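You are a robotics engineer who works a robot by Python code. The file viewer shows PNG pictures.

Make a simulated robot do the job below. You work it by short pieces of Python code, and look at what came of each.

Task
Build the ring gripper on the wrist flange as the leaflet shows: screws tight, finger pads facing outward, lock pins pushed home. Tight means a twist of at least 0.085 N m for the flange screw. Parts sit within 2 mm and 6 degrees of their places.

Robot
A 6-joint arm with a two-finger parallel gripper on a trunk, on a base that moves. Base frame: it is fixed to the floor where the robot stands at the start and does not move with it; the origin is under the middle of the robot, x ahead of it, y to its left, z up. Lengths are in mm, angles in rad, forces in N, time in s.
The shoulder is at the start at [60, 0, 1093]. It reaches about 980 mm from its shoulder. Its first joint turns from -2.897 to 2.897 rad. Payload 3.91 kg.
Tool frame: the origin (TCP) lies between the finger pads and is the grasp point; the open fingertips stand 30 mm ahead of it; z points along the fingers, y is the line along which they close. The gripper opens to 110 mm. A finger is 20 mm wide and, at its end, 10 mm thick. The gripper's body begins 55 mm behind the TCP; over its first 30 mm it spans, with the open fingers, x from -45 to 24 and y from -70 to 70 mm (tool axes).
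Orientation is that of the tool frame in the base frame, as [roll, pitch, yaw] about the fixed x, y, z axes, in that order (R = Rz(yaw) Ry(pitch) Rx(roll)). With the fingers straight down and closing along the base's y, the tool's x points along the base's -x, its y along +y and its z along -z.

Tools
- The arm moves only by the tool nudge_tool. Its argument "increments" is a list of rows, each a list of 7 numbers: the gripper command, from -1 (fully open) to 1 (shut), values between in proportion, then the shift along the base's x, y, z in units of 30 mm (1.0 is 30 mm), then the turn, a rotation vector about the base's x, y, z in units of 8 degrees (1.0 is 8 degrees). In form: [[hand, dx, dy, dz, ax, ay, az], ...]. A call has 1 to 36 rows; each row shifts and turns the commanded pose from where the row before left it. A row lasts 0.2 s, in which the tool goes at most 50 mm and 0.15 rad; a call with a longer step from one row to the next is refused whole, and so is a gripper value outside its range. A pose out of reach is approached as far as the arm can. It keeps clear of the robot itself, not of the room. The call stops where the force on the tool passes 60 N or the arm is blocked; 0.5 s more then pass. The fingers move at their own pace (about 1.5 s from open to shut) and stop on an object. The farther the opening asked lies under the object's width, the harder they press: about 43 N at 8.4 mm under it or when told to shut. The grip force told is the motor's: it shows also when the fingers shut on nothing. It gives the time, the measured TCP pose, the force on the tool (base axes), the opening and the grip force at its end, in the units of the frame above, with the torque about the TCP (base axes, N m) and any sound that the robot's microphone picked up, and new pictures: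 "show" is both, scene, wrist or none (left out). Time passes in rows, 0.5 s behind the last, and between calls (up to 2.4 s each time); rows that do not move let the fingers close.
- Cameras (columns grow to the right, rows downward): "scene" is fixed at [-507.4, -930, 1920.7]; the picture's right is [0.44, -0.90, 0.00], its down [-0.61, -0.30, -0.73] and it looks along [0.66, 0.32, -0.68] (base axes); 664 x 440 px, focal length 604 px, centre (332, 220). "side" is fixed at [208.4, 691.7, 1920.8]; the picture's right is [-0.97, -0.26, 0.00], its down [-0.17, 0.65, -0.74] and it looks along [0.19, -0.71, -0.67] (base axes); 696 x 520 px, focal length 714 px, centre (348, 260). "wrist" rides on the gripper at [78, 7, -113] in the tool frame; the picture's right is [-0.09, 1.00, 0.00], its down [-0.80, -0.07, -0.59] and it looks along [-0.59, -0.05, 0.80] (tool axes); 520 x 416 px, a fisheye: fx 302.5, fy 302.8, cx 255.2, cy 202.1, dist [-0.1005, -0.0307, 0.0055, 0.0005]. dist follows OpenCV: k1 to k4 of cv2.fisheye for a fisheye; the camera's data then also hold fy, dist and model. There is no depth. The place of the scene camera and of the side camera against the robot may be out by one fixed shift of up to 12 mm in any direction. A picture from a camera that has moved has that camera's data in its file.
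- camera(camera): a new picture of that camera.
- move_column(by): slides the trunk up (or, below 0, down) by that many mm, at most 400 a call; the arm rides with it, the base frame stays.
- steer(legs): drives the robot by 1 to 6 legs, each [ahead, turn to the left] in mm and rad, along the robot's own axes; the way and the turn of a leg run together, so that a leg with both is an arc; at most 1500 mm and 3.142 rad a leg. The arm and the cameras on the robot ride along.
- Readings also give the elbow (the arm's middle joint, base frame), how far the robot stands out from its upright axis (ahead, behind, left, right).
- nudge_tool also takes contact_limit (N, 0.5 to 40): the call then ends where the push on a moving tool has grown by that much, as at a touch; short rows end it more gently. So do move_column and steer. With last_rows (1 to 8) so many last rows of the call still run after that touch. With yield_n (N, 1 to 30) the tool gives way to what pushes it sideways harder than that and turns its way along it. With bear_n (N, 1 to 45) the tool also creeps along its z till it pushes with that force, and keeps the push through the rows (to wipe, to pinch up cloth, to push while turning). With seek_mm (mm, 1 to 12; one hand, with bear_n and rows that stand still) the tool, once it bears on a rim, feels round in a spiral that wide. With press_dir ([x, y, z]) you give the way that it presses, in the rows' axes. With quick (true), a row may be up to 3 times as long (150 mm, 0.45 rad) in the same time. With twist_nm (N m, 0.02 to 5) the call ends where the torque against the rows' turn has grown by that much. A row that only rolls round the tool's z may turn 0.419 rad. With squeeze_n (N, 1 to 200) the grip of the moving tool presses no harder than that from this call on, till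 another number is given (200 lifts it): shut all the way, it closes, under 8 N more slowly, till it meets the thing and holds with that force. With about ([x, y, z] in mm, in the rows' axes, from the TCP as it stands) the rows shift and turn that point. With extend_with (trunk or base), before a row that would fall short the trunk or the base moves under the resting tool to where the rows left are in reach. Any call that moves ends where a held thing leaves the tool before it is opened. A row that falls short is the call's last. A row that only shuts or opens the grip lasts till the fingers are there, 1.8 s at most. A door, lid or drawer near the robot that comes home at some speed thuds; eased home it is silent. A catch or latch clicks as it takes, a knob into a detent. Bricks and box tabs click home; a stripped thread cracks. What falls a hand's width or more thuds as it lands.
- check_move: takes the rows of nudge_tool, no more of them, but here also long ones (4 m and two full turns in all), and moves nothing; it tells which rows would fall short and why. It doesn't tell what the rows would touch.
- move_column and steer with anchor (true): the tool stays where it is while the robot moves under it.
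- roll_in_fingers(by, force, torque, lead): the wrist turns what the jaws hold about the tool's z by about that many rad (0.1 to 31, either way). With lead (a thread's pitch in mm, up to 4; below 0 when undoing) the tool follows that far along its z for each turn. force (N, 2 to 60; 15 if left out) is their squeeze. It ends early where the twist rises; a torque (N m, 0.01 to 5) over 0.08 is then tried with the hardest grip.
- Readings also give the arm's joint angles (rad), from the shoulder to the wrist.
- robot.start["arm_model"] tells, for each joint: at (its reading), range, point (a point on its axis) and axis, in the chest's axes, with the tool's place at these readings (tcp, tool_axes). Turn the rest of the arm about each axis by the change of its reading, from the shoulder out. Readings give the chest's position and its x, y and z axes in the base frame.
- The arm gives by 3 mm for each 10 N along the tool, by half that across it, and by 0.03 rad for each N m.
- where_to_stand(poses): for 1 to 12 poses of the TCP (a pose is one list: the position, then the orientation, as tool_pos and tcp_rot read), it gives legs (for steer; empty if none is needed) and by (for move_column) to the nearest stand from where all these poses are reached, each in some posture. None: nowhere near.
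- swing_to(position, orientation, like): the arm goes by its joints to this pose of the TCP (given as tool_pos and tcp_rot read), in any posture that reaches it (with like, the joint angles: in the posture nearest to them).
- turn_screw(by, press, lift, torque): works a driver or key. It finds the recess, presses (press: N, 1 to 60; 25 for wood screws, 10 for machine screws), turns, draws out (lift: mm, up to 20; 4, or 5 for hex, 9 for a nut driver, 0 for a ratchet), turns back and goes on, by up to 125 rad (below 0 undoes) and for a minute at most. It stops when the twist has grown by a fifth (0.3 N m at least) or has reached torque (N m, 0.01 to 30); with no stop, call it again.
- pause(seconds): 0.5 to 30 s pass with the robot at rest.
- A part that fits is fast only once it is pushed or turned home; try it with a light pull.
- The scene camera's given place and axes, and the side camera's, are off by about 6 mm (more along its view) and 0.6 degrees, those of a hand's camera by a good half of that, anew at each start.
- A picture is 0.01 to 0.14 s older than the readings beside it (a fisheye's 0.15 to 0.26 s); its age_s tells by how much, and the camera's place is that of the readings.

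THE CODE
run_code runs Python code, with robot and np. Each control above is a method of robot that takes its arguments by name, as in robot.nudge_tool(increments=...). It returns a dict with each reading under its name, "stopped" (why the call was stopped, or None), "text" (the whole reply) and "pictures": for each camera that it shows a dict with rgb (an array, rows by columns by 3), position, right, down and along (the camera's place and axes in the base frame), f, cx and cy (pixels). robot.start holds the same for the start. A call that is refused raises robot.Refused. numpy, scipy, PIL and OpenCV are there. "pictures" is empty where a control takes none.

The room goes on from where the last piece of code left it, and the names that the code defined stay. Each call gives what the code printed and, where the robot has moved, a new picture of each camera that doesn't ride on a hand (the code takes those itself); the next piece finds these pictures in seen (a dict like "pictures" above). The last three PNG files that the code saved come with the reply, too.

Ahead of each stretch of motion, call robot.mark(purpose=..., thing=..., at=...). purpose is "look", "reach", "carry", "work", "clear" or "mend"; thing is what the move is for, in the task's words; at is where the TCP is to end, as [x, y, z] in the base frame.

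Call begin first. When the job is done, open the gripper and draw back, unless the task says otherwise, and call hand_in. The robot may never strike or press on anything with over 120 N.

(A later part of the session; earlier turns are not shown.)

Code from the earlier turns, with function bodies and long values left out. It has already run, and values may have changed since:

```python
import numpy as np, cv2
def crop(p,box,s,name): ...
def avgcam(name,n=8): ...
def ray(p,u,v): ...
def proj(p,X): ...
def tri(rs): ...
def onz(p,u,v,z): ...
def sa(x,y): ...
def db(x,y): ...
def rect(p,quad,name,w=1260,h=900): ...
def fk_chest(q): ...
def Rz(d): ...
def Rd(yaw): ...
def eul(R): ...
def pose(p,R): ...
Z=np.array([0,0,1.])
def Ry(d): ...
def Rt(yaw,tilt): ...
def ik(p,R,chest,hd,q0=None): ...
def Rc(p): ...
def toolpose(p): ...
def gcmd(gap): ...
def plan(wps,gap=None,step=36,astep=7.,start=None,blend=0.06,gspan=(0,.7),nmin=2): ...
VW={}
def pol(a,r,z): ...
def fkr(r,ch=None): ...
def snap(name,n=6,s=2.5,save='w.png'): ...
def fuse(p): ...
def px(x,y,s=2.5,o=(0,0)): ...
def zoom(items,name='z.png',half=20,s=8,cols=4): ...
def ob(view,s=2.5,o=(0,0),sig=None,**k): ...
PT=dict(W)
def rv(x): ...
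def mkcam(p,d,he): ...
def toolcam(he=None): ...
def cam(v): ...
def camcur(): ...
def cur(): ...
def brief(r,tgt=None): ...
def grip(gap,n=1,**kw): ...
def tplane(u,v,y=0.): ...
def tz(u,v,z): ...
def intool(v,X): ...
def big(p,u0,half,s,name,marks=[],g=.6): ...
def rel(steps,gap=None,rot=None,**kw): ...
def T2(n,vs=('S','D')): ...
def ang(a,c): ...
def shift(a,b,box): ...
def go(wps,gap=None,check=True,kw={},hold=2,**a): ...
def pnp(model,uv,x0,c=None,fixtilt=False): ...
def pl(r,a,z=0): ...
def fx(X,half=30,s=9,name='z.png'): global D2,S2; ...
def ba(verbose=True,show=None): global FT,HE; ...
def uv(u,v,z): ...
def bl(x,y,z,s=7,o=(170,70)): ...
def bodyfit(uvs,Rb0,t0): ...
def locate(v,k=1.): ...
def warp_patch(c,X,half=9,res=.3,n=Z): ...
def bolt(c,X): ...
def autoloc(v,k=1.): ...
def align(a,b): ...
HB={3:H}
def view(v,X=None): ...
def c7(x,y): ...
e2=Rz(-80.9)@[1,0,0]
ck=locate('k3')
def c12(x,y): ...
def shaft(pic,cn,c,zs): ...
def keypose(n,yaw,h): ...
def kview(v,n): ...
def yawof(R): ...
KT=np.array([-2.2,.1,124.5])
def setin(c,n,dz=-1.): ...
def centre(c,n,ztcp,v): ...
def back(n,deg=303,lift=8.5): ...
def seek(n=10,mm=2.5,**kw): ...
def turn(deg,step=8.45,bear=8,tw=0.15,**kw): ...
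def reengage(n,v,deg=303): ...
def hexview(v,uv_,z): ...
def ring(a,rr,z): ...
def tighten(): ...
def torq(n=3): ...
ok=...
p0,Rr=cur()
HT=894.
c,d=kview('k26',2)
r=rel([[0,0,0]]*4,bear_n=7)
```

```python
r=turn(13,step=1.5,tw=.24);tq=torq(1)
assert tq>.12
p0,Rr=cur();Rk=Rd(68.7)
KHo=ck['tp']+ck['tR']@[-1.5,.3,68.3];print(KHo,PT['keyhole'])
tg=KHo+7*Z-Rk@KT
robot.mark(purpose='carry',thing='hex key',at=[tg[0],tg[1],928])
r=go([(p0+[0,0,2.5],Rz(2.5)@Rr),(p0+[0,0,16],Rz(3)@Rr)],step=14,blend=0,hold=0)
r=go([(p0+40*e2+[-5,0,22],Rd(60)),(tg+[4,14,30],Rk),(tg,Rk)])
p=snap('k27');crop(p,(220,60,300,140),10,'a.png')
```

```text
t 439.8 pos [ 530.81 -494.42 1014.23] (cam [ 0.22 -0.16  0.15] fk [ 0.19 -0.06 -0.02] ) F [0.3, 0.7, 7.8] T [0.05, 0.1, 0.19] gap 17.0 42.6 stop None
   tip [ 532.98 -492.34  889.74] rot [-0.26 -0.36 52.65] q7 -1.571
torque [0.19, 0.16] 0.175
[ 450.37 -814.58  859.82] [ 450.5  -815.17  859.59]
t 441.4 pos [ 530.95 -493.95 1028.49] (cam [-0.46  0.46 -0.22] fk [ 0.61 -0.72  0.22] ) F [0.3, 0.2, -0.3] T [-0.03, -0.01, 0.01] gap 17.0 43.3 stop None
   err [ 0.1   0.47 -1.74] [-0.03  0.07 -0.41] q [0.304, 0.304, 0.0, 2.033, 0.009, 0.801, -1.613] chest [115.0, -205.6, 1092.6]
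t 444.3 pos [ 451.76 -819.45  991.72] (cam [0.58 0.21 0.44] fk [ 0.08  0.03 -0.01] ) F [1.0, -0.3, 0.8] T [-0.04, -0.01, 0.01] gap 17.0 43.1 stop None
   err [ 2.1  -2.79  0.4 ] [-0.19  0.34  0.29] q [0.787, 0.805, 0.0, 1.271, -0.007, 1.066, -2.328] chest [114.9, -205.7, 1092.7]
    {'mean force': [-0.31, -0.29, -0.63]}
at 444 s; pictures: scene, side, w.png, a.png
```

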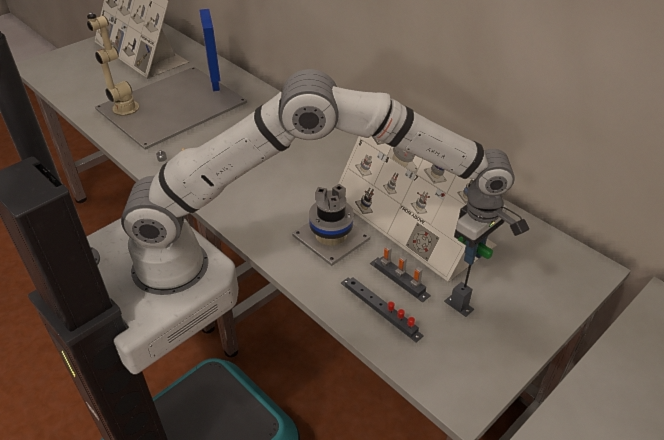

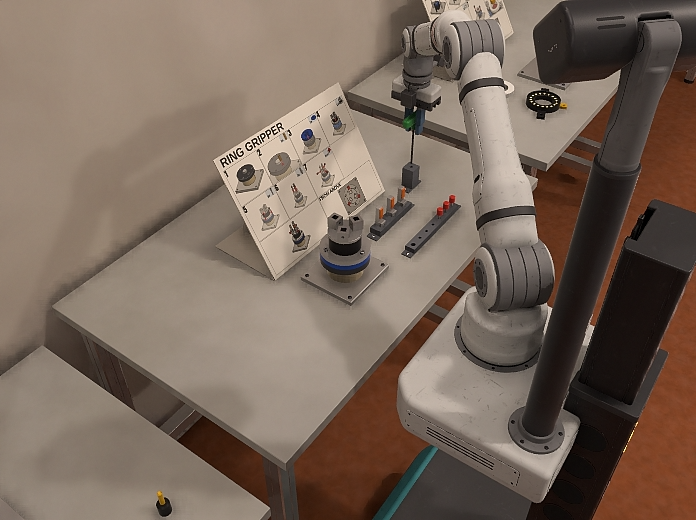

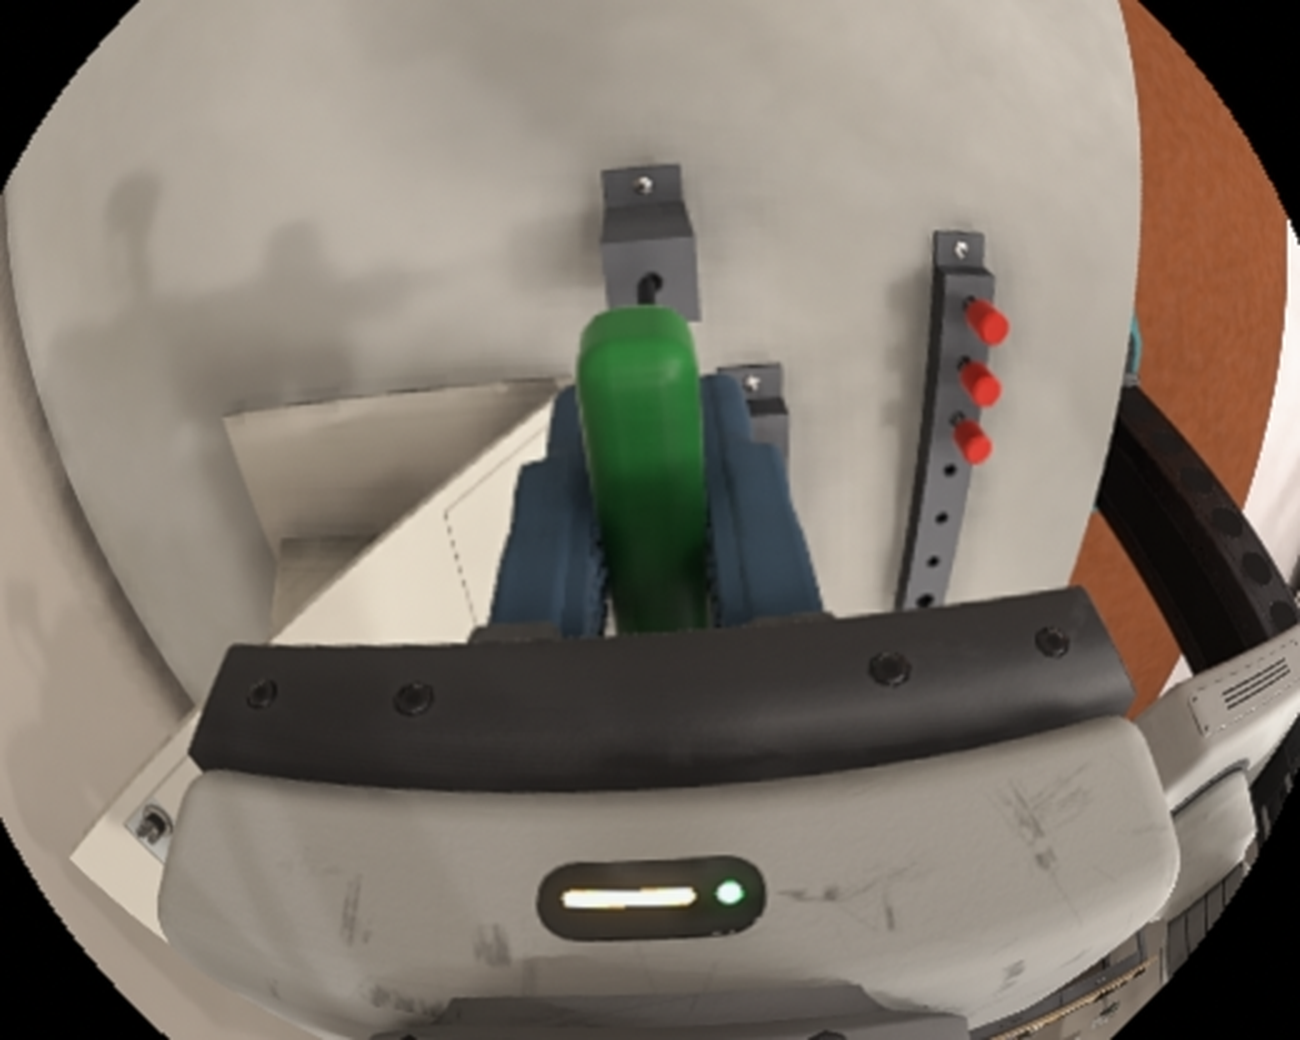

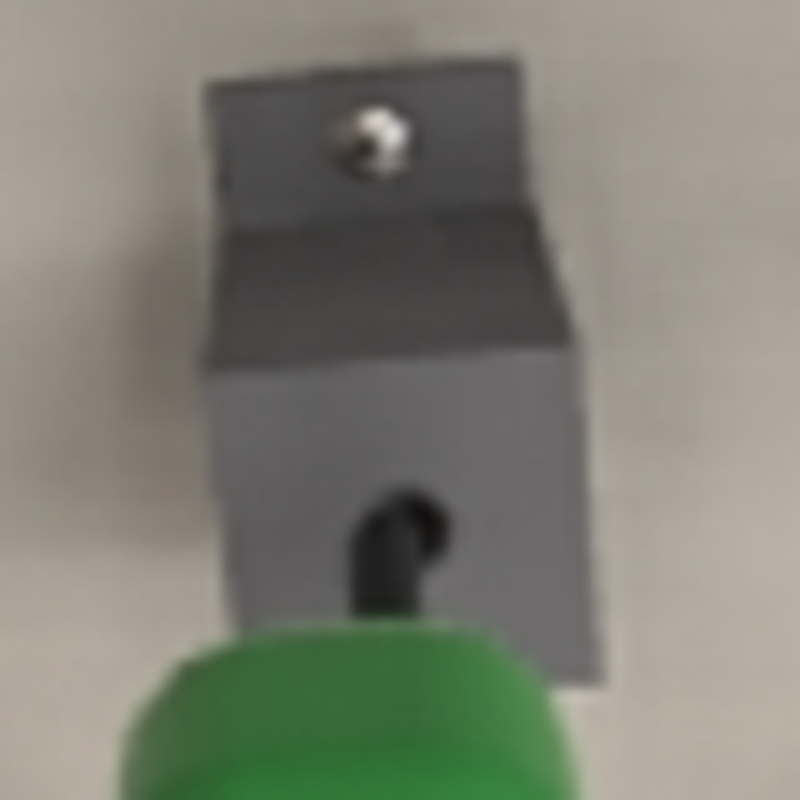

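```python
ob('k27',kh2=(643,186),r3=(961,249),r4=(752,383),p3=(993,329),p2=(986,391),p1=(977,449));c=locate('k27')
Hk=onz(c,*px(410,527,10,(220,60)),860.3);d=Hk-(c['tp']+c['tR']@KT);print(Hk,d)
r=rel([[d[0]*.8,d[1]*.8,-4],[0,0,0],[0,0,0]])
p=snap('k28',save=None);crop(p,(220,60,300,140),10,'a.png');print((proj(toolcam(),KT)+.5-[220,60])*10)
```

```text
locate k27 [-0.46  0.03  0.1   0.02  0.07 -0.03] {'kh2': 0.4, 'r3': 0.3, 'r4': 0.5, 'p3': 0.2, 'p2': 0.1, 'p1': 0.1}
[ 450.11 -814.44  860.3 ] [-1.01  3.27 -7.01]
t 445.0 pos [ 450.48 -816.57  986.61] (cam [-0.26 -0.35 -0.77] fk [-0.06  0.17  0.27] ) F [-0.2, 0.0, -0.4] T [0.0, -0.03, -0.03] gap 17.0 43.3 stop None
    {'mean force': [0.08, 0.2, -0.71]}
[[384.04 526.65]]
at 445 s; pictures: scene, side, a.png
```

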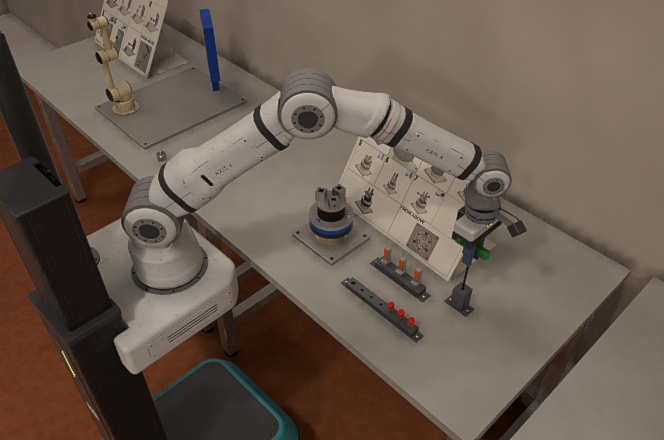

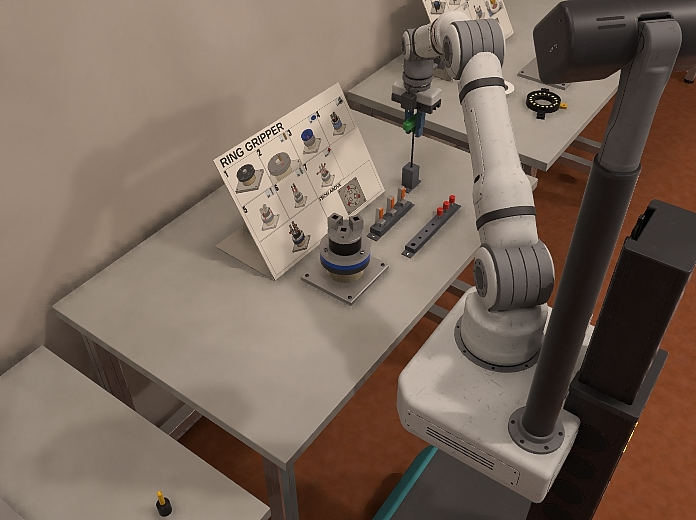

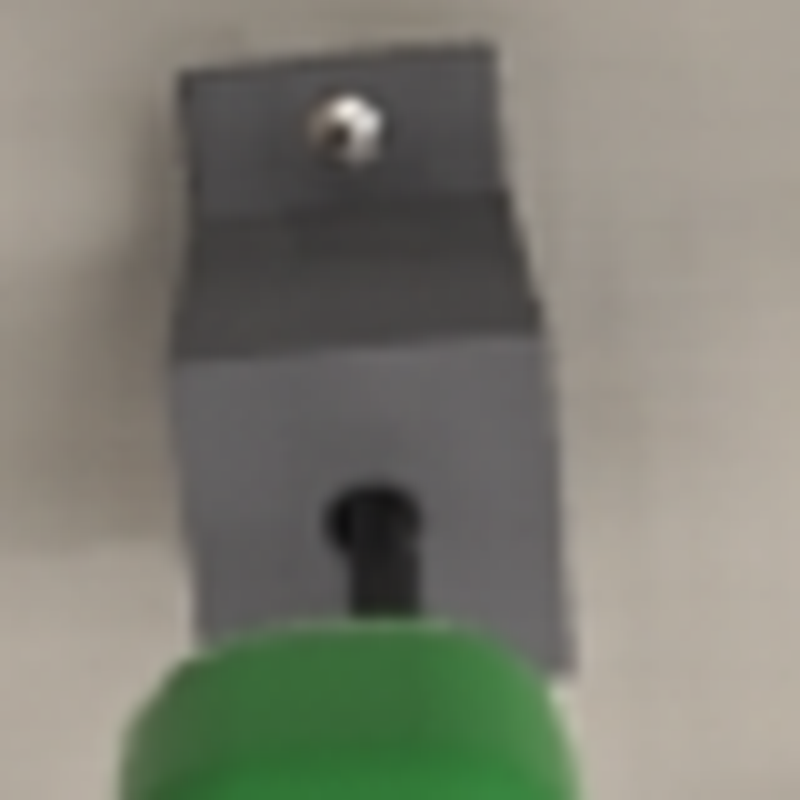

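```python
d=Rk@[0,-.7,0]
r=rel([d+[0,0,-2],[0,0,-3]]+[[0,0,-5]]*10+[[0,0,-3]]*3,contact_limit=6)
zoom([(VW['s3a'],93,170,'s3a'),(VW['d3'],76,197,'d3'),(VW['s1a'],422,135,'s1a'),(VW['k6'],135,52,'k6'),(VW['b5'],78,166,'b5'),(VW['d2'],106,152,'d2')],half=40,s=6,cols=3,name='a.png')
```

```text
t 448.6 pos [ 450.61 -815.07  928.28] (cam [ 0.53 -0.06 -0.2 ] fk [ 0.39 -0.21 -0.02] ) F [0.5, 0.0, 1.1] T [-0.03, -0.04, 0.01] gap 17.0 42.7 stop stopped in row 15: the force on the tool changed by as much as was asked; the commanded pose now lies on the row's line, as far along as the tool got
    {'stopped in row 15': "the force on the tool changed by as much as was asked; the commanded pose now lies on the row's line, as far along as the tool got"}
at 449 s; pictures: scene, side, a.png
```

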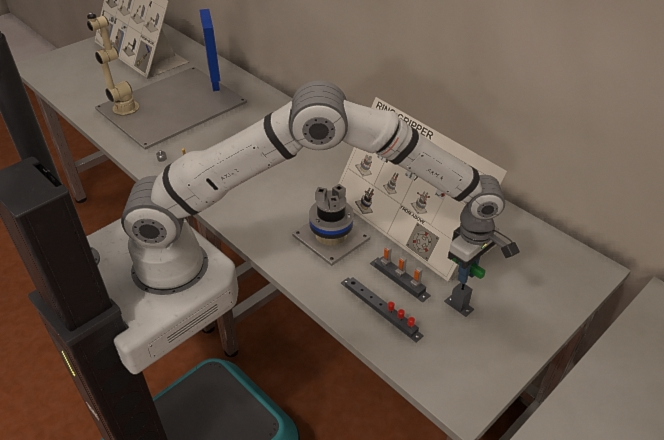

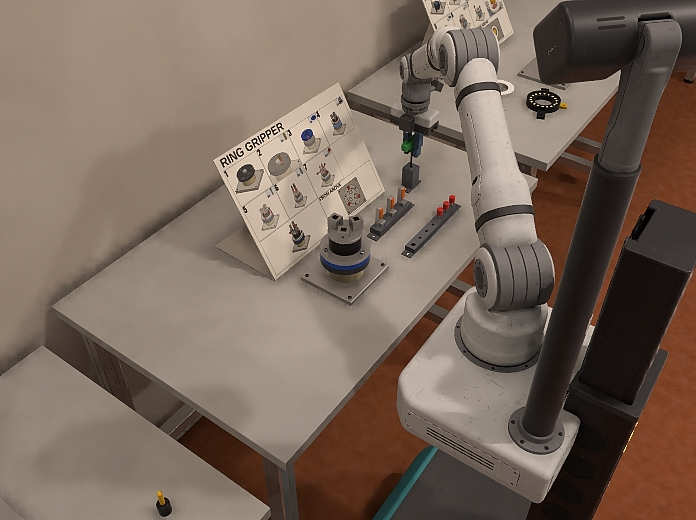

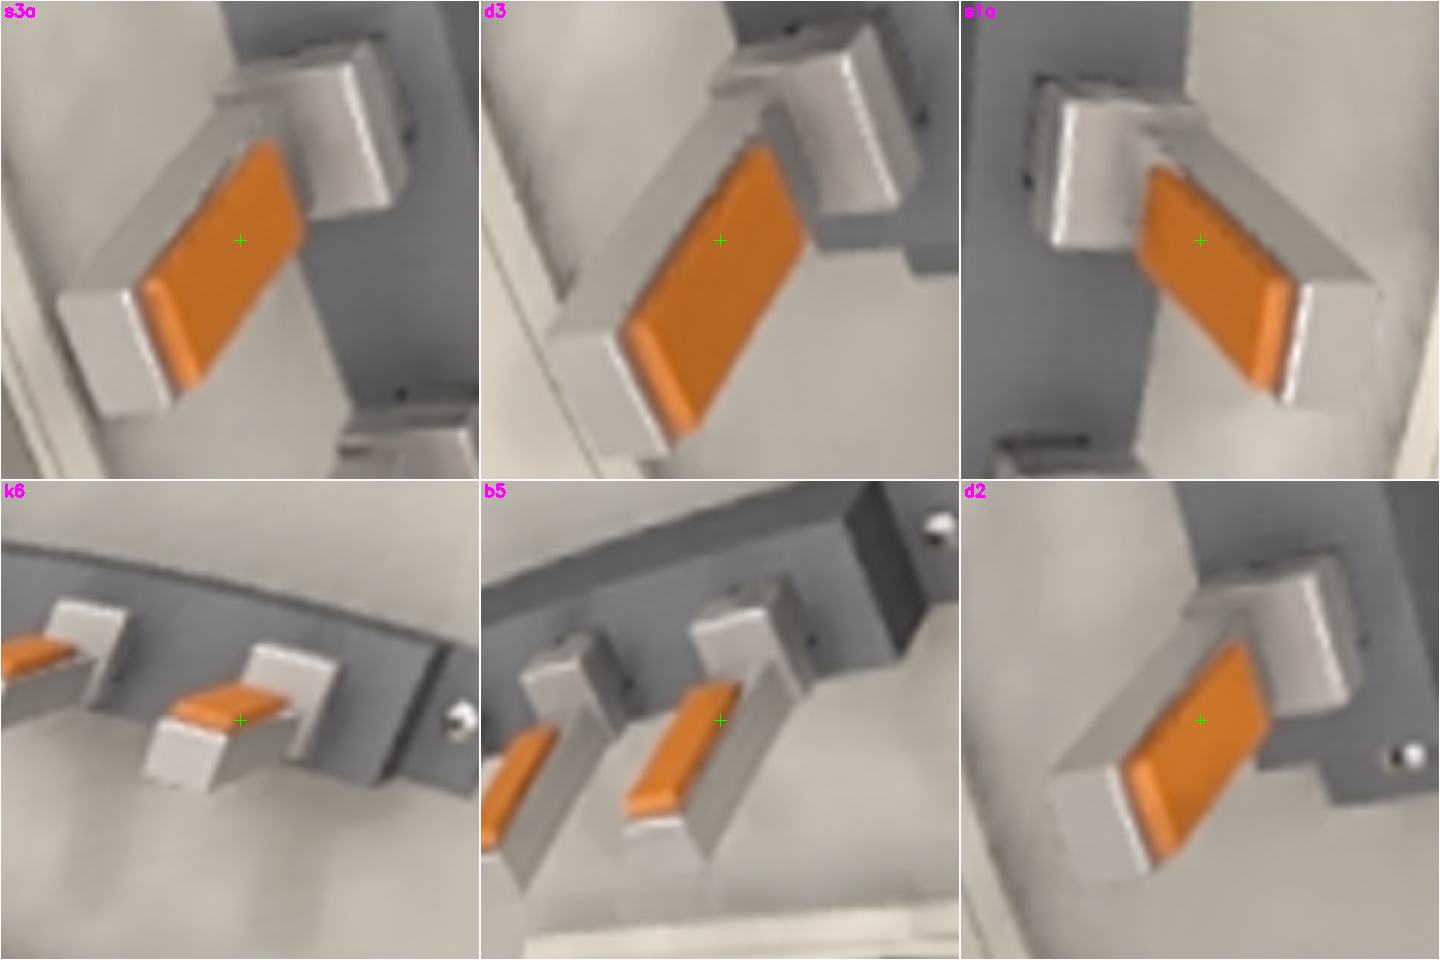

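```python
tiles={'s3a':((93,170),(0,0)),'d3':((76,197),(480,0)),'s1a':((422,135),(960,0)),'k6':((135,52),(0,480)),'b5':((78,166),(480,480)),'d2':((106,152),(960,480))}
def tq_(v,x,y): (u,vv),(ox,oy)=tiles[v];return (u+(x-ox-240)/6,vv+(y-oy-240)/6)
F1={'pR':dict(k6=(163,720),b5=(625,820),s1a=(1283,402),d3=(615,333),d2=(1115,767)),'pL':dict(k6=(228,735),b5=(682,815),s1a=(1303,284),d3=(672,450),d2=(1153,870)),
'bL':dict(k6=(210,792),b5=(707,860),s1a=(1380,288)),'bR':dict(k6=(145,772),d3=(548,337),d2=(1048,778)),
'sR':dict(k6=(258,643),b5=(692,628),s1a=(1053,245),d3=(845,53),d2=(1307,573)),'sL':dict(k6=(338,662),b5=(762,607),s1a=(1067,102),d3=(900,205),d2=(1347,703))}
UA=-20.9;U2=Rz(UA)@[1,0,0];V2=Rz(UA)@[0,1,0]
def tuv(X): return np.array([X@U2,X@V2,X[2]])
FP={}
for n,o in F1.items():
    X,e=tri([ray(cam(v),*tq_(v,*q)) for v,q in o.items()]);FP[n]=X;print(n,tuv(X),np.round(e,1))
zt=FP['pR'][2];zs=FP['sR'][2]
print('shoulder back',tuv(onz(cam('b5'),*tq_('b5',805,700),zs)))
print('f3',[tuv(onz(cam('s3a'),*tq_('s3a',*q),zt)) for q in [(130,292),(175,407),(60,295),(103,418)]],[tuv(onz(cam('s3a'),*tq_('s3a',*q),zs)) for q in [(347,65),(393,205)]])
X=tri([ray(cam('b5'),*tq_('b5',843,520)),ray(cam('s1a'),*px(965,217)),ray(cam('d3'),*px(317,490))]);print('rack top',tuv(X[0]),X[1])
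print('slot corners',[tuv(onz(cam('s1a'),*tq_('s1a',*q),X[0][2])) for q in [(1037,78),(1026,183),(1000,440),(1090,440)]])
```

```text
pR [ 671.37 -408.38  870.38] [0.5 0.4 0.7 0.9 0.3]
pL [ 671.43 -395.54  870.36] [0.1 0.4 0.5 0.8 0.1]
bL [ 681.22 -394.94  871.25] [0.3 0.7 0.7]
bR [ 681.34 -408.32  869.75] [0.3 0.5 0.3]
sR [ 662.59 -410.82  831.52] [0.4 0.3 0.2 0.5 0.4]
sL [ 661.99 -393.46  832.07] [0.4 0.1 0.4 0.4 0.2]
shoulder back [ 681.74 -393.43  831.52]
f3 [array([ 672.32, -503.67,  870.38]), array([ 672.36, -490.55,  870.38]), array([ 682.04, -504.61,  870.38]), array([ 682.98, -490.17,  870.38])] [array([ 663.35, -506.29,  831.52]), array([ 662.7 , -488.81,  831.52])]
rack top [ 656.92 -380.33  818.53] [0.23553120196656754, 0.21443744766046863, 0.11462546545563577]
slot corners [array([ 665.17, -395.64,  818.53]), array([ 664.86, -409.06,  818.53]), array([ 665.76, -444.24,  818.53]), array([ 679.59, -444.7 ,  818.53])]
at 449 s; pictures: none, as the robot has not moved
```

```python
def uv2(u,v,z): return u*U2+v*V2+z*Z
robot.mark(purpose='clear',thing='hex key',at=[470,-762,932])
r=grip(32)
p0,_=cur();Rs=Rd(UA+90)
tg=uv2(675.7,-497.4,910)
robot.mark(purpose='reach',thing='gripper finger',at=[tg[0],tg[1],882])
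r=go([(p0+62*V2+4*Z,None),(tg+12*Z-6*V2+3*U2,Rs),(tg,Rs)],step=24)
p=snap('f3a');c=cam('f3a');crop(p,(190,90,330,230),7,'a.png')
fx(np.array([450,-815,900.]),40,7)
```

```text
t 449.2 pos [ 449.69 -814.78  927.16] (cam [-0.06  0.26  0.26] fk [ 0.35 -0.44  0.31] ) F [-0.8, -0.3, 0.5] T [0.06, 0.01, -0.01] gap 32.1 0.0 stop None
    {'mean force': [-0.05, -0.21, 0.66]}
t 451.4 pos [ 454.33 -707.3   911.06] (cam [-0.83 -0.6  -0.99] fk [0.86 0.21 1.05] ) F [0.3, -0.3, 0.5] T [0.02, -0.01, -0.01] gap 32.1 0.0 stop None
   err [ 0.53 -1.58  1.06] [-0.07 -0.14 -0.08] q [0.698, 0.705, 0.0, 1.726, 0.002, 0.707, -2.244] chest [114.9, -205.7, 1092.7]
    {'mean force': [-0.08, -0.17, 0.0]}
at 451 s; pictures: scene, side, w.png, a.png, z.png
```

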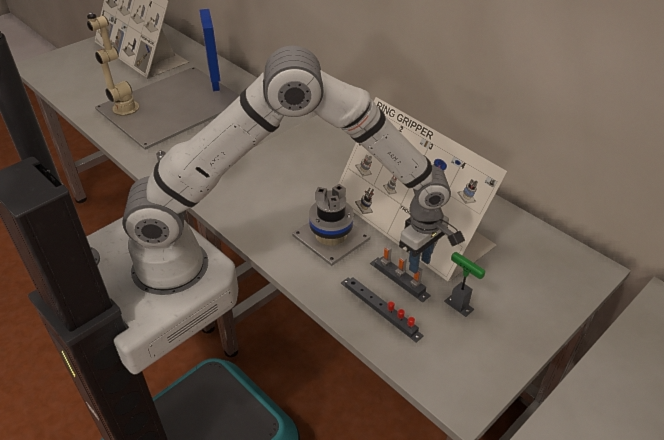

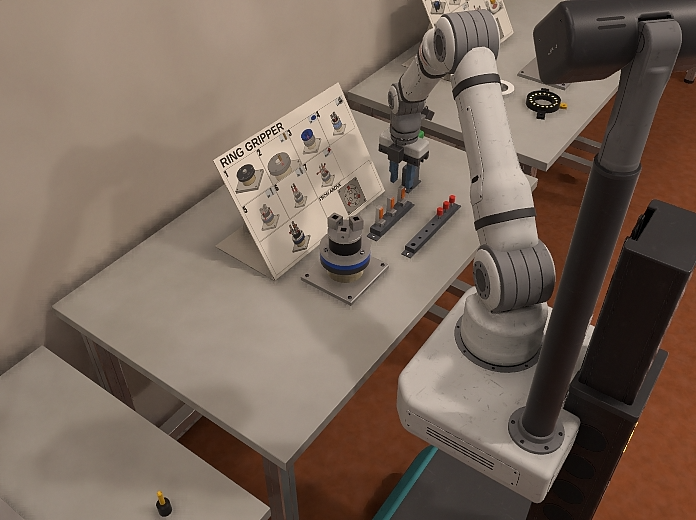

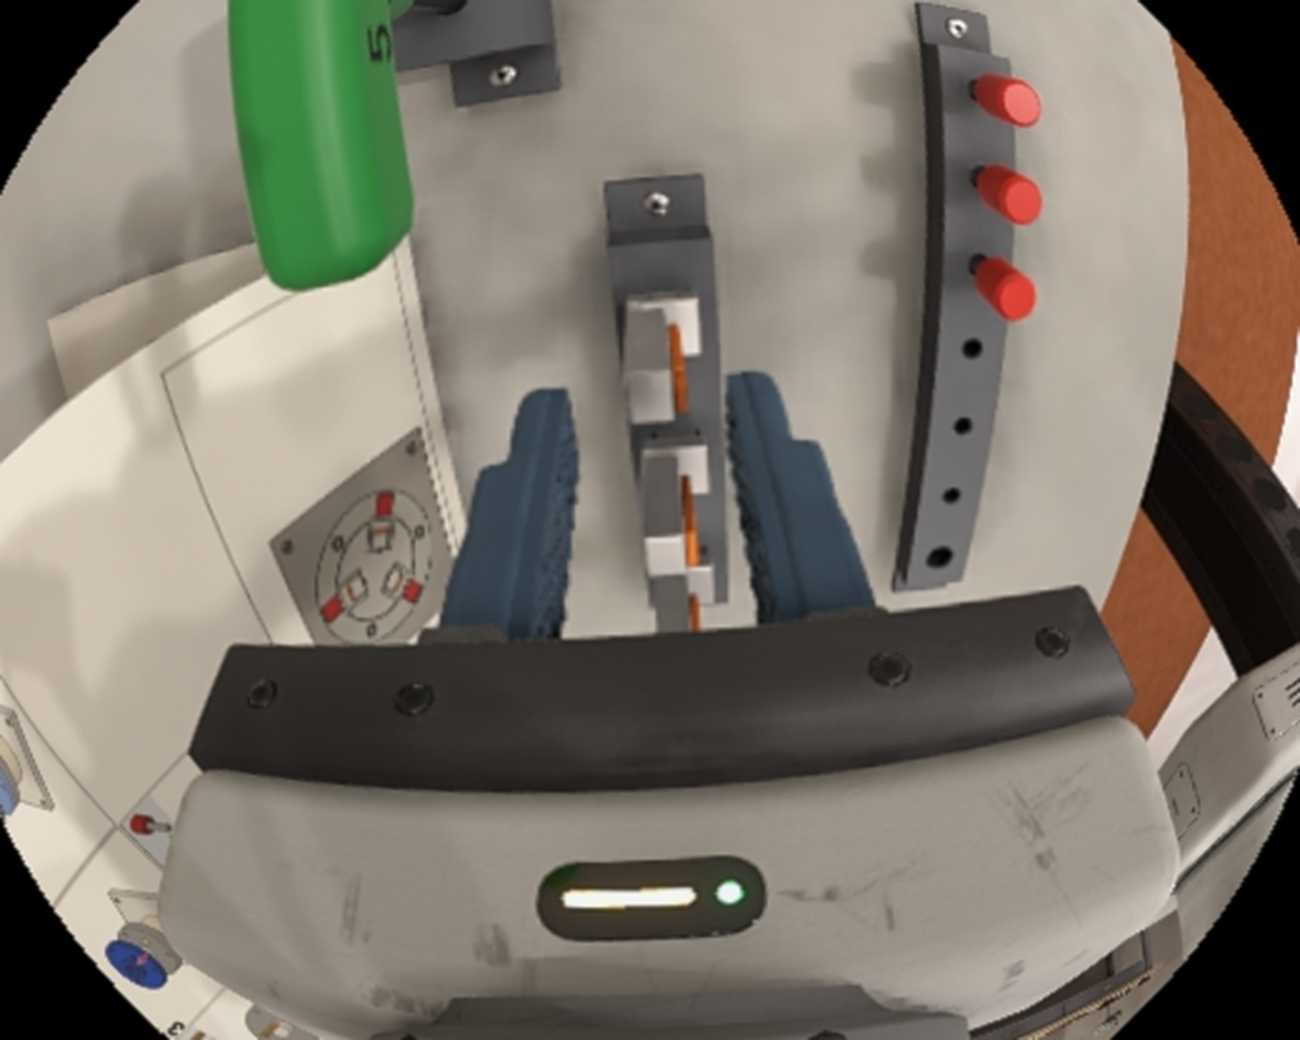

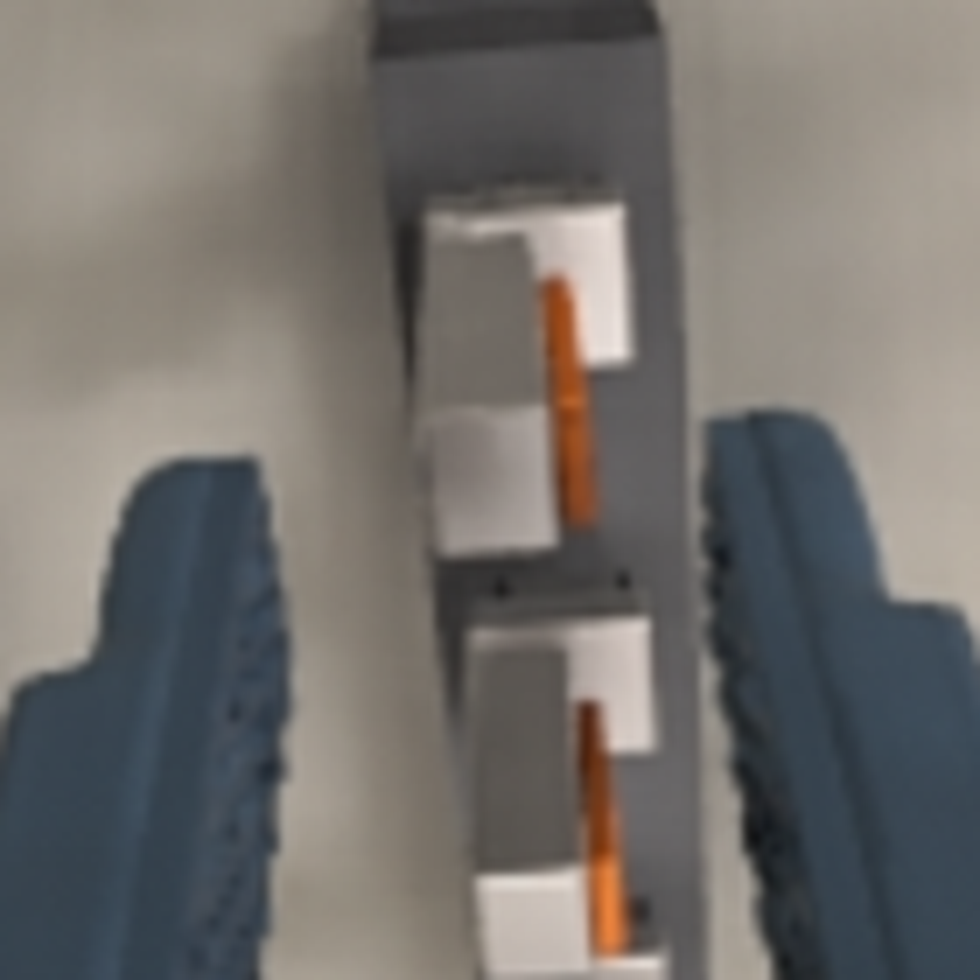

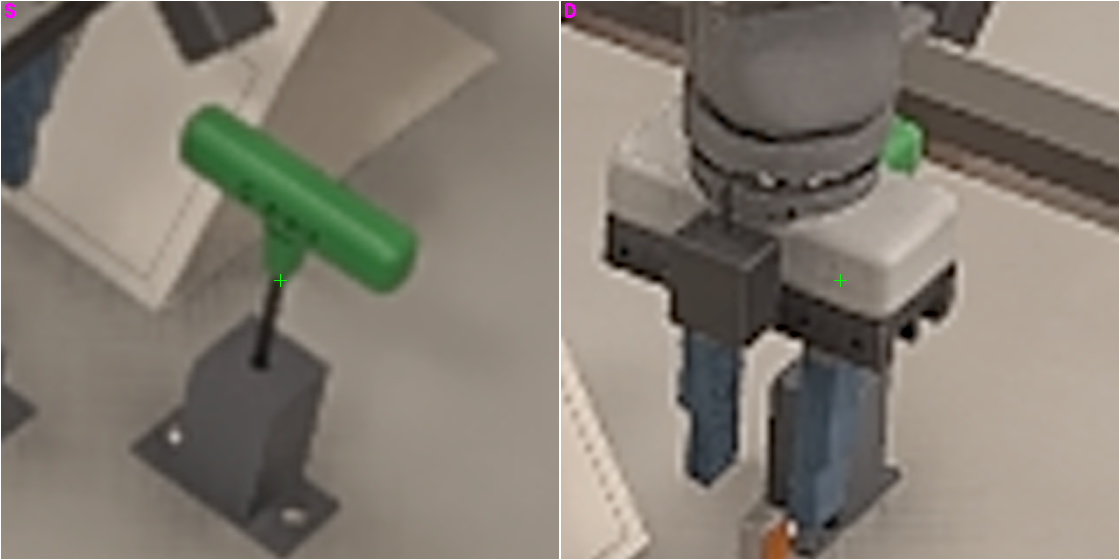

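```python
ob('f3a',r4=(657,203),r3=(957,28),p3=(1022,107),p2=(1023,204),p1=(1016,301),BR=(412,448),TR=(287,547),kh=(504,76));c=locate('f3a')
zt_=c['tp'][2]-870.5
cs=np.array([tz(*c7(*q),zt_) for q in [(427,413),(547,405),(556,546),(442,556)]]);print(cs,tz(*c7(586,402),zt_+1.5),tz(*c7(598,524),zt_+1.5))
m=cs.mean(0);d=c['tR']@[m[0],m[1]+1.6,zt_-12];print(m,d)
r=rel([d*[.8,.8,.3],d*[0,0,.45],d*[0,0,.25],[0,0,0]],gap=26)
p=snap('f3b',save=None);crop(p,(190,90,330,230),7,'a.png')
```

```text
locate f3a [-0.03 -0.21 -0.34  0.03 -0.06  0.19] {'r4': 0.4, 'r3': 1.3, 'p3': 0.7, 'p2': 0.4, 'p1': 0.7, 'BR': 0.4, 'TR': 0.1, 'kh': 0.4}
[[ 6.04 -4.51 40.22]
 [ 5.87  5.24 40.22]
 [-7.48  5.04 40.22]
 [-7.56 -4.6  40.22]] [ 5.12  8.45 41.72] [-6.52  8.73 41.72]
[-0.78  0.29 40.22] [ -1.4    1.39 -28.23]
t 452.5 pos [ 454.67 -704.26  882.83] (cam [ 0.05  0.42 -0.18] fk [ 0.52 -0.58  0.82] ) F [-0.4, 0.7, -0.1] T [0.01, -0.01, -0.01] gap 26.4 0.1 stop None
at 452 s; pictures: scene, side, a.png
```

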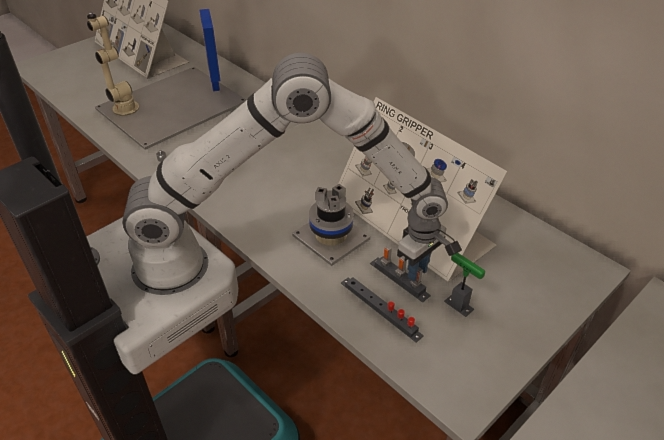

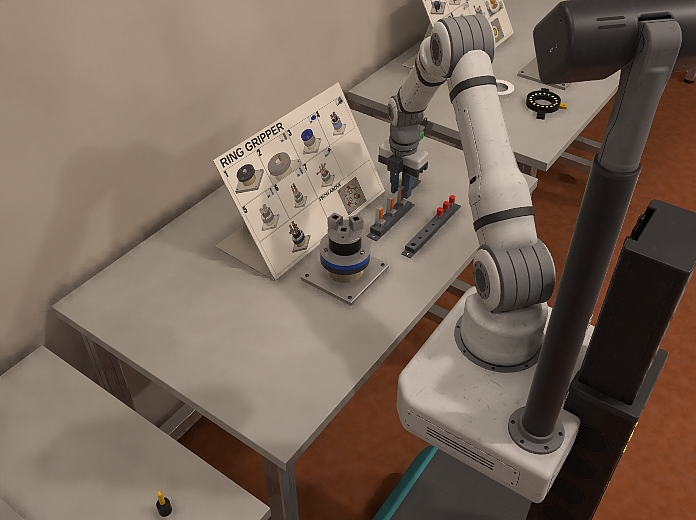

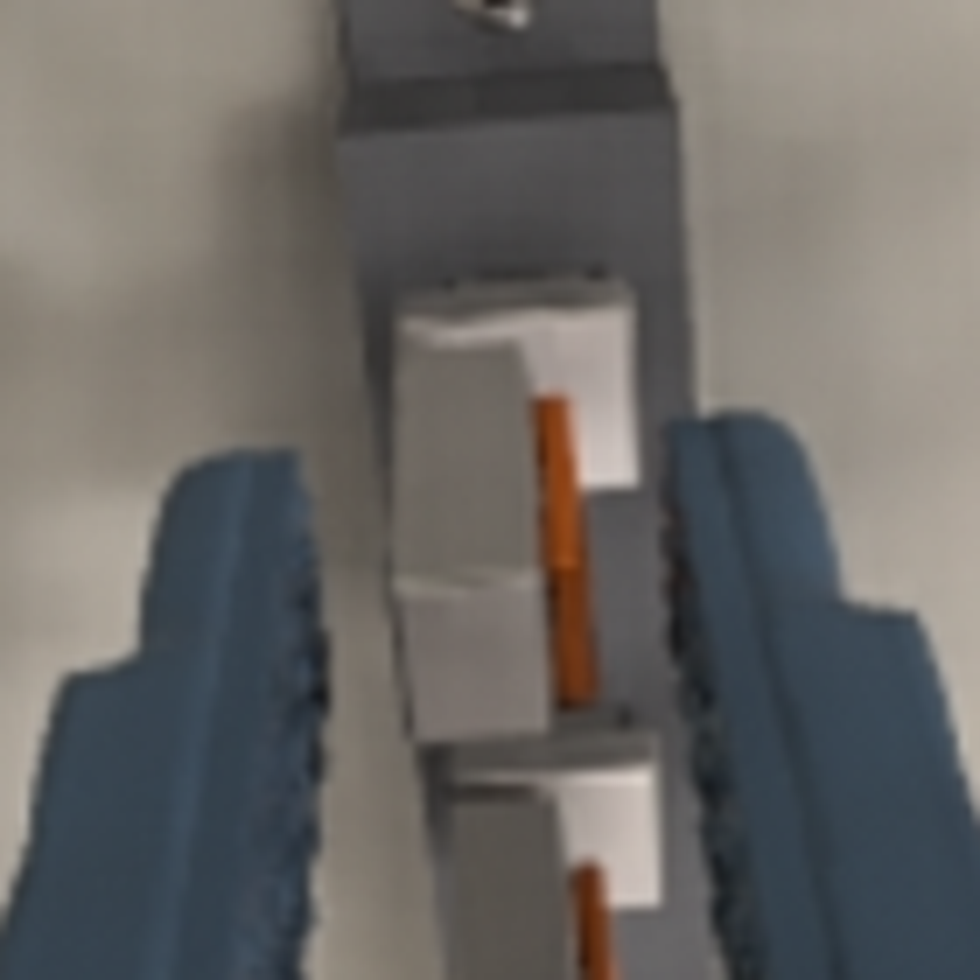

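```python
r=grip(0);p0,_=cur();zpick=p0[2]
p=snap('f3c',save=None)
JZ=953.4;JC=np.array([526.0,-446.7,JZ])
def jaw(a): return JC+np.array(pl(26.2,a))
Rs=Rd(UA-90);tg=jaw(UA)-Rs@[1,3.4,0];tg[2]=1040
robot.mark(purpose='carry',thing='gripper finger',at=[tg[0],tg[1],1010])
r=go([(p0+[0,0,38],None),(uv2(672,-420,1010),Rd(5)),(uv2(672,-300,1058),Rd(-75)),(tg+14*Z,Rs),(tg,Rs)],astep=8.2,step=30)
c=view('f3d',jaw(UA));crop(VW['f3d'],(215,85,305,175),11,'b.png')
fx(jaw(UA)+25*Z,24,13)
```

```text
t 453.0 pos [ 454.64 -704.22  882.24] (cam [0.14 0.3  0.12] fk [ 0.31 -0.32  0.22] ) F [-1.3, -0.2, -0.4] T [-0.01, 0.03, -0.01] gap 12.9 43.1 stop None
    {'mean force': [0.34, -0.11, 0.11]}
t 458.7 pos [ 546.05 -455.53 1040.38] (cam [ 0.15  1.18 -0.08] fk [ 0.4  -0.11  0.17] ) F [0.8, 0.1, -0.1] T [-0.02, 0.0, -0.02] gap 12.7 42.9 stop None
   err [-0.9   0.24  0.38] [-0.01 -0.06  0.04] q [0.209, 0.267, 0.0, 2.049, 0.0, 0.824, 1.386] chest [114.8, -205.7, 1092.7]
    {'mean force': [0.11, -0.12, -0.29]}
locate f3d [ 0.09  0.11  0.07  0.03 -0.01 -0.02] {'b1': 0.2, 'b3': 0.1, 'b4': 0.2}
target in tool [ 0.89  4.18 87.06] crop px [521. 248.]
at 459 s; pictures: scene, side, a.png, b.png, z.png
```

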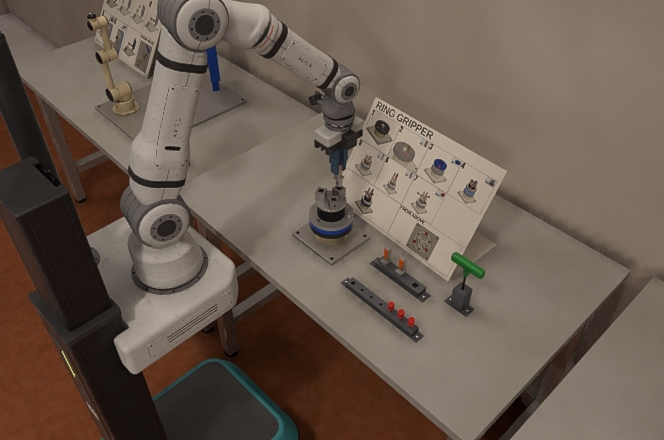

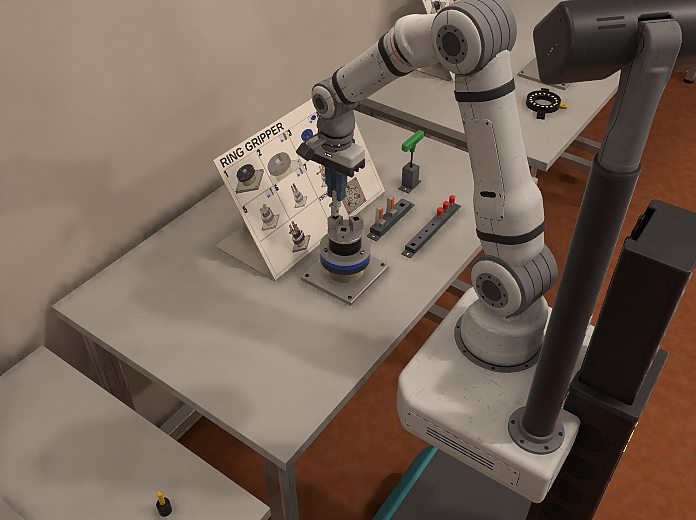

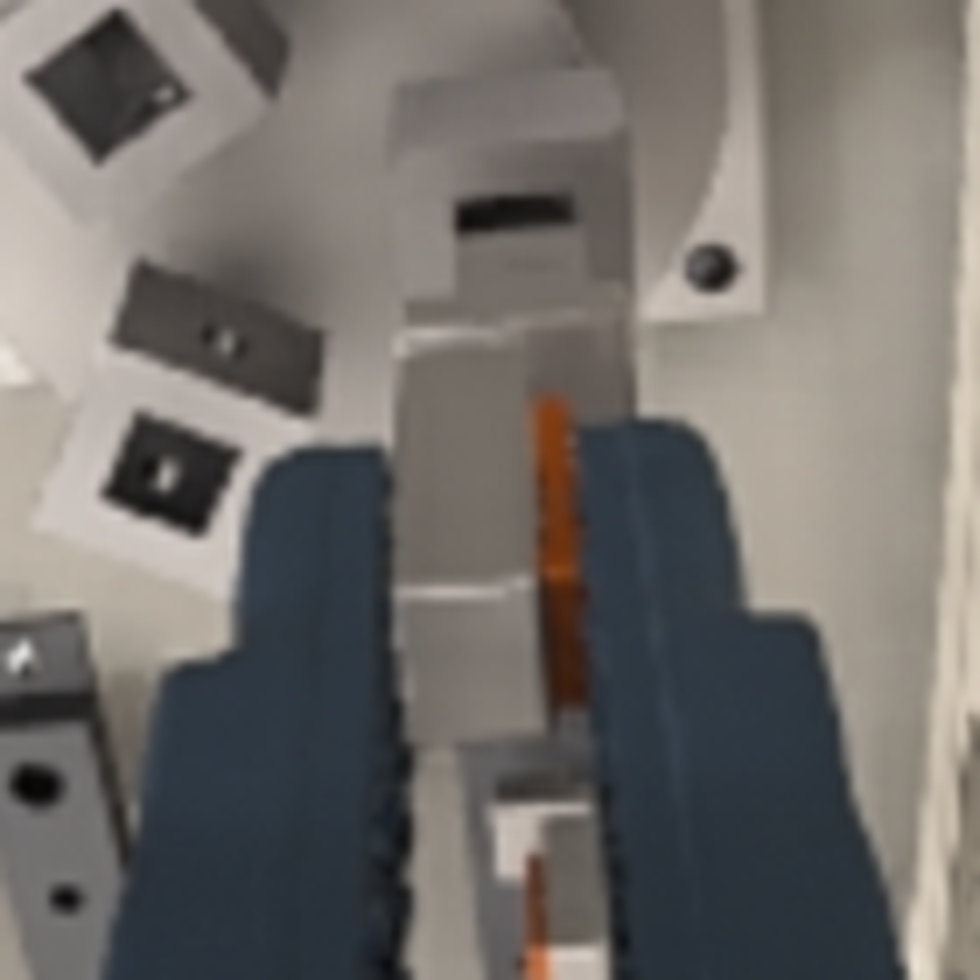

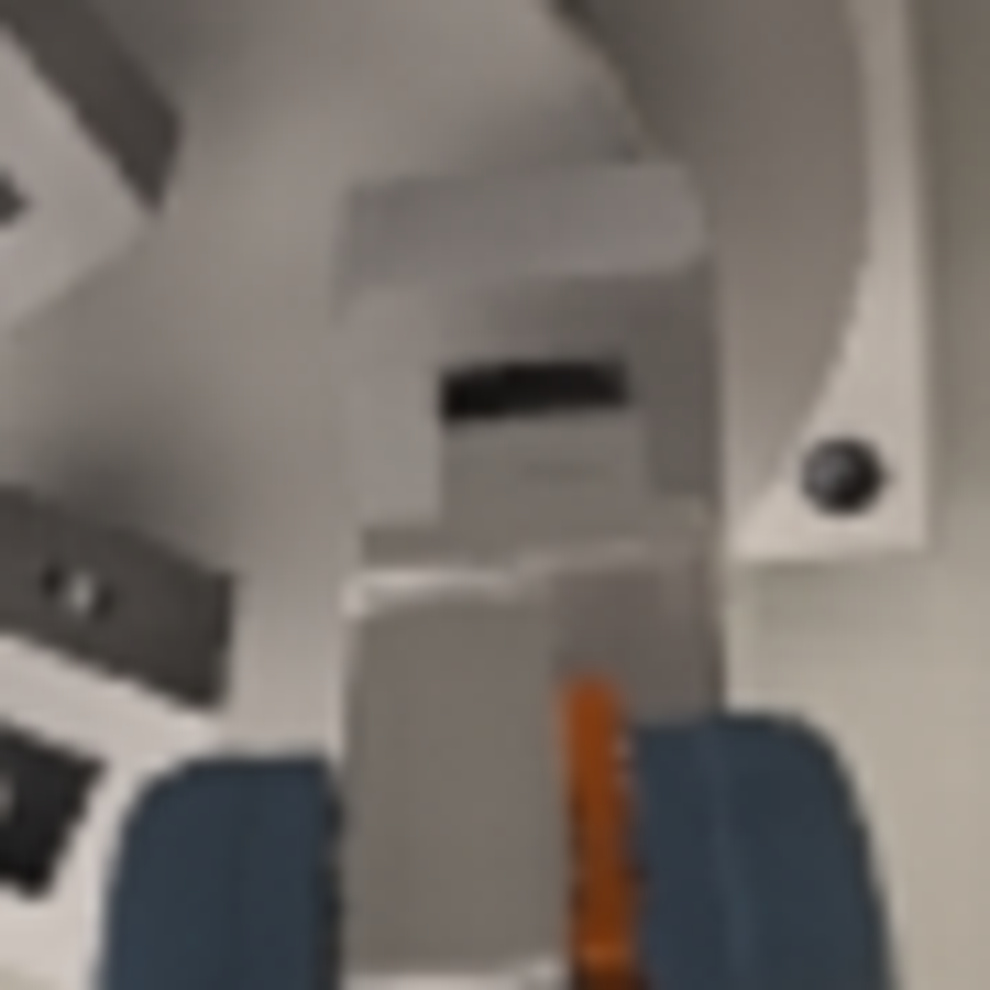

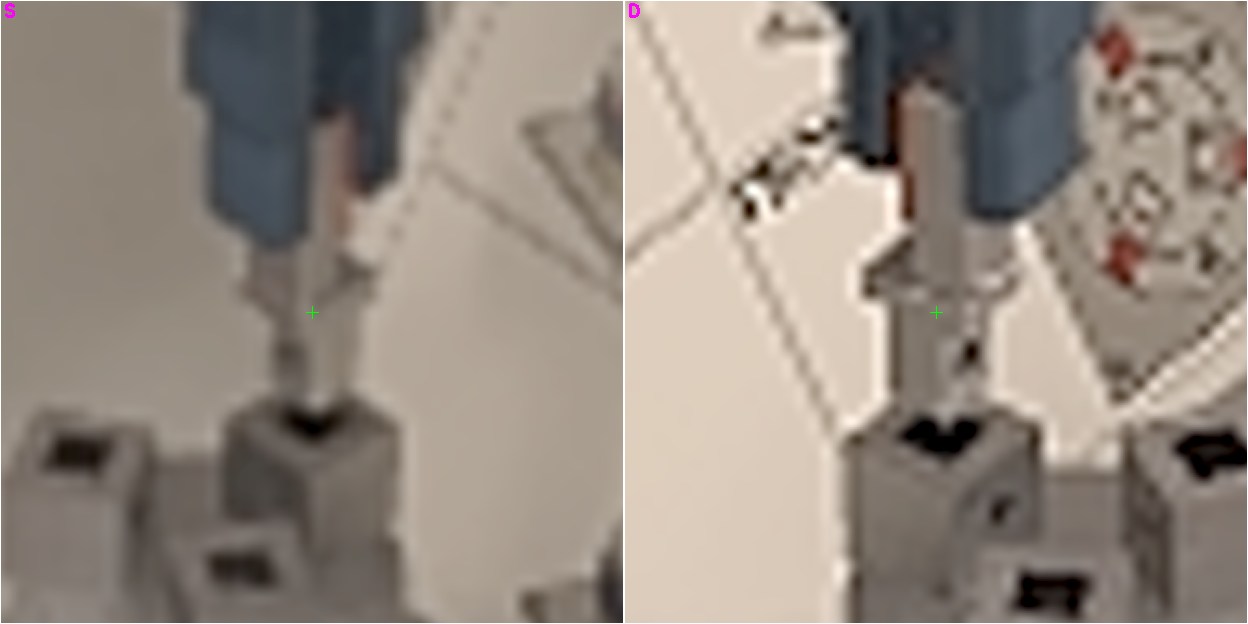

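```python
def c11(x,y): return px(x,y,11,(215,85))
zj=c['tp'][2]-JZ
print('socket edge',tz(*c11(440,372),zj),tz(*c11(628,357),zj))
for z in(76,78,80,82): print('tenon edge',tz(*c11(440,421),z),tz(*c11(638,407),z))
zb=zpick-870.5;print('blade top',[tz(*c7(*q),zb) for q in [(395,593),(533,585),(545,735),(412,743)]])
zs=zpick-831.7;print('shoulder top',[tz(*c7(*q),zs) for q in [(397,330),(628,312)]])
for q in [(108,85),(173,472)]: X=onz(c,*c7(*q),JZ);print(X,ang(X,JC))
print('slot in rack',[tz(*c7(*q),zpick-818.5) for q in [(445,280),(608,268)]])
```

```text
socket edge [ 6.62 -2.03 87.06] [ 6.63 10.08 87.06]
tenon edge [ 7.54 -1.98 76.  ] [ 7.42 10.14 76.  ]
tenon edge [ 6.74 -2.05 78.  ] [ 6.63 10.2  78.  ]
tenon edge [ 5.95 -2.11 80.  ] [ 5.84 10.26 80.  ]
tenon edge [ 5.16 -2.18 82.  ] [ 5.05 10.32 82.  ]
blade top [array([ 6.48, -6.46, 11.74]), array([ 6.22,  3.13, 11.74]), array([-6.57,  3.07, 11.74]), array([-6.36, -6.62, 11.74])]
shoulder top [array([ 9.1 , -6.85, 50.54]), array([ 9.05, 12.8 , 50.54])]
[ 521.75 -420.89  953.4 ] (np.float64(99.4), np.float64(26.2))
[ 505.66 -462.87  953.4 ] (np.float64(-141.5), np.float64(26.0))
slot in rack [array([ 7.8 , -2.9 , 63.74]), array([ 7.72, 11.92, 63.74])]
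at 459 s; pictures: none, as the robot has not moved
```

```python
r=rel([[0,0,-3]]*3+[[0,0,-4]]*5+[[0,0,-3]]*3,contact_limit=8)
c=view('f3e',jaw(UA))
```

```text
t 461.5 pos [ 546.   -455.65 1010.01] (cam [ 0.26 -0.33 -0.94] fk [-0.06  0.38  0.25] ) F [0.3, 0.1, 1.5] T [0.01, 0.02, 0.0] gap 12.7 43.0 stop stopped in row 11: the force on the tool changed by as much as was asked; the commanded pose now lies on the row's line, as far along as the tool got
    {'stopped in row 11': "the force on the tool changed by as much as was asked; the commanded pose now lies on the row's line, as far along as the tool got"}
locate f3e [ 0.01  0.11  0.12  0.02  0.   -0.  ] {'b1': 0.1, 'b3': 0.0, 'b4': 0.1}
target in tool [ 1.09  4.32 56.74] crop px [533. 372.]
at 461 s; pictures: scene, side, a.png
```

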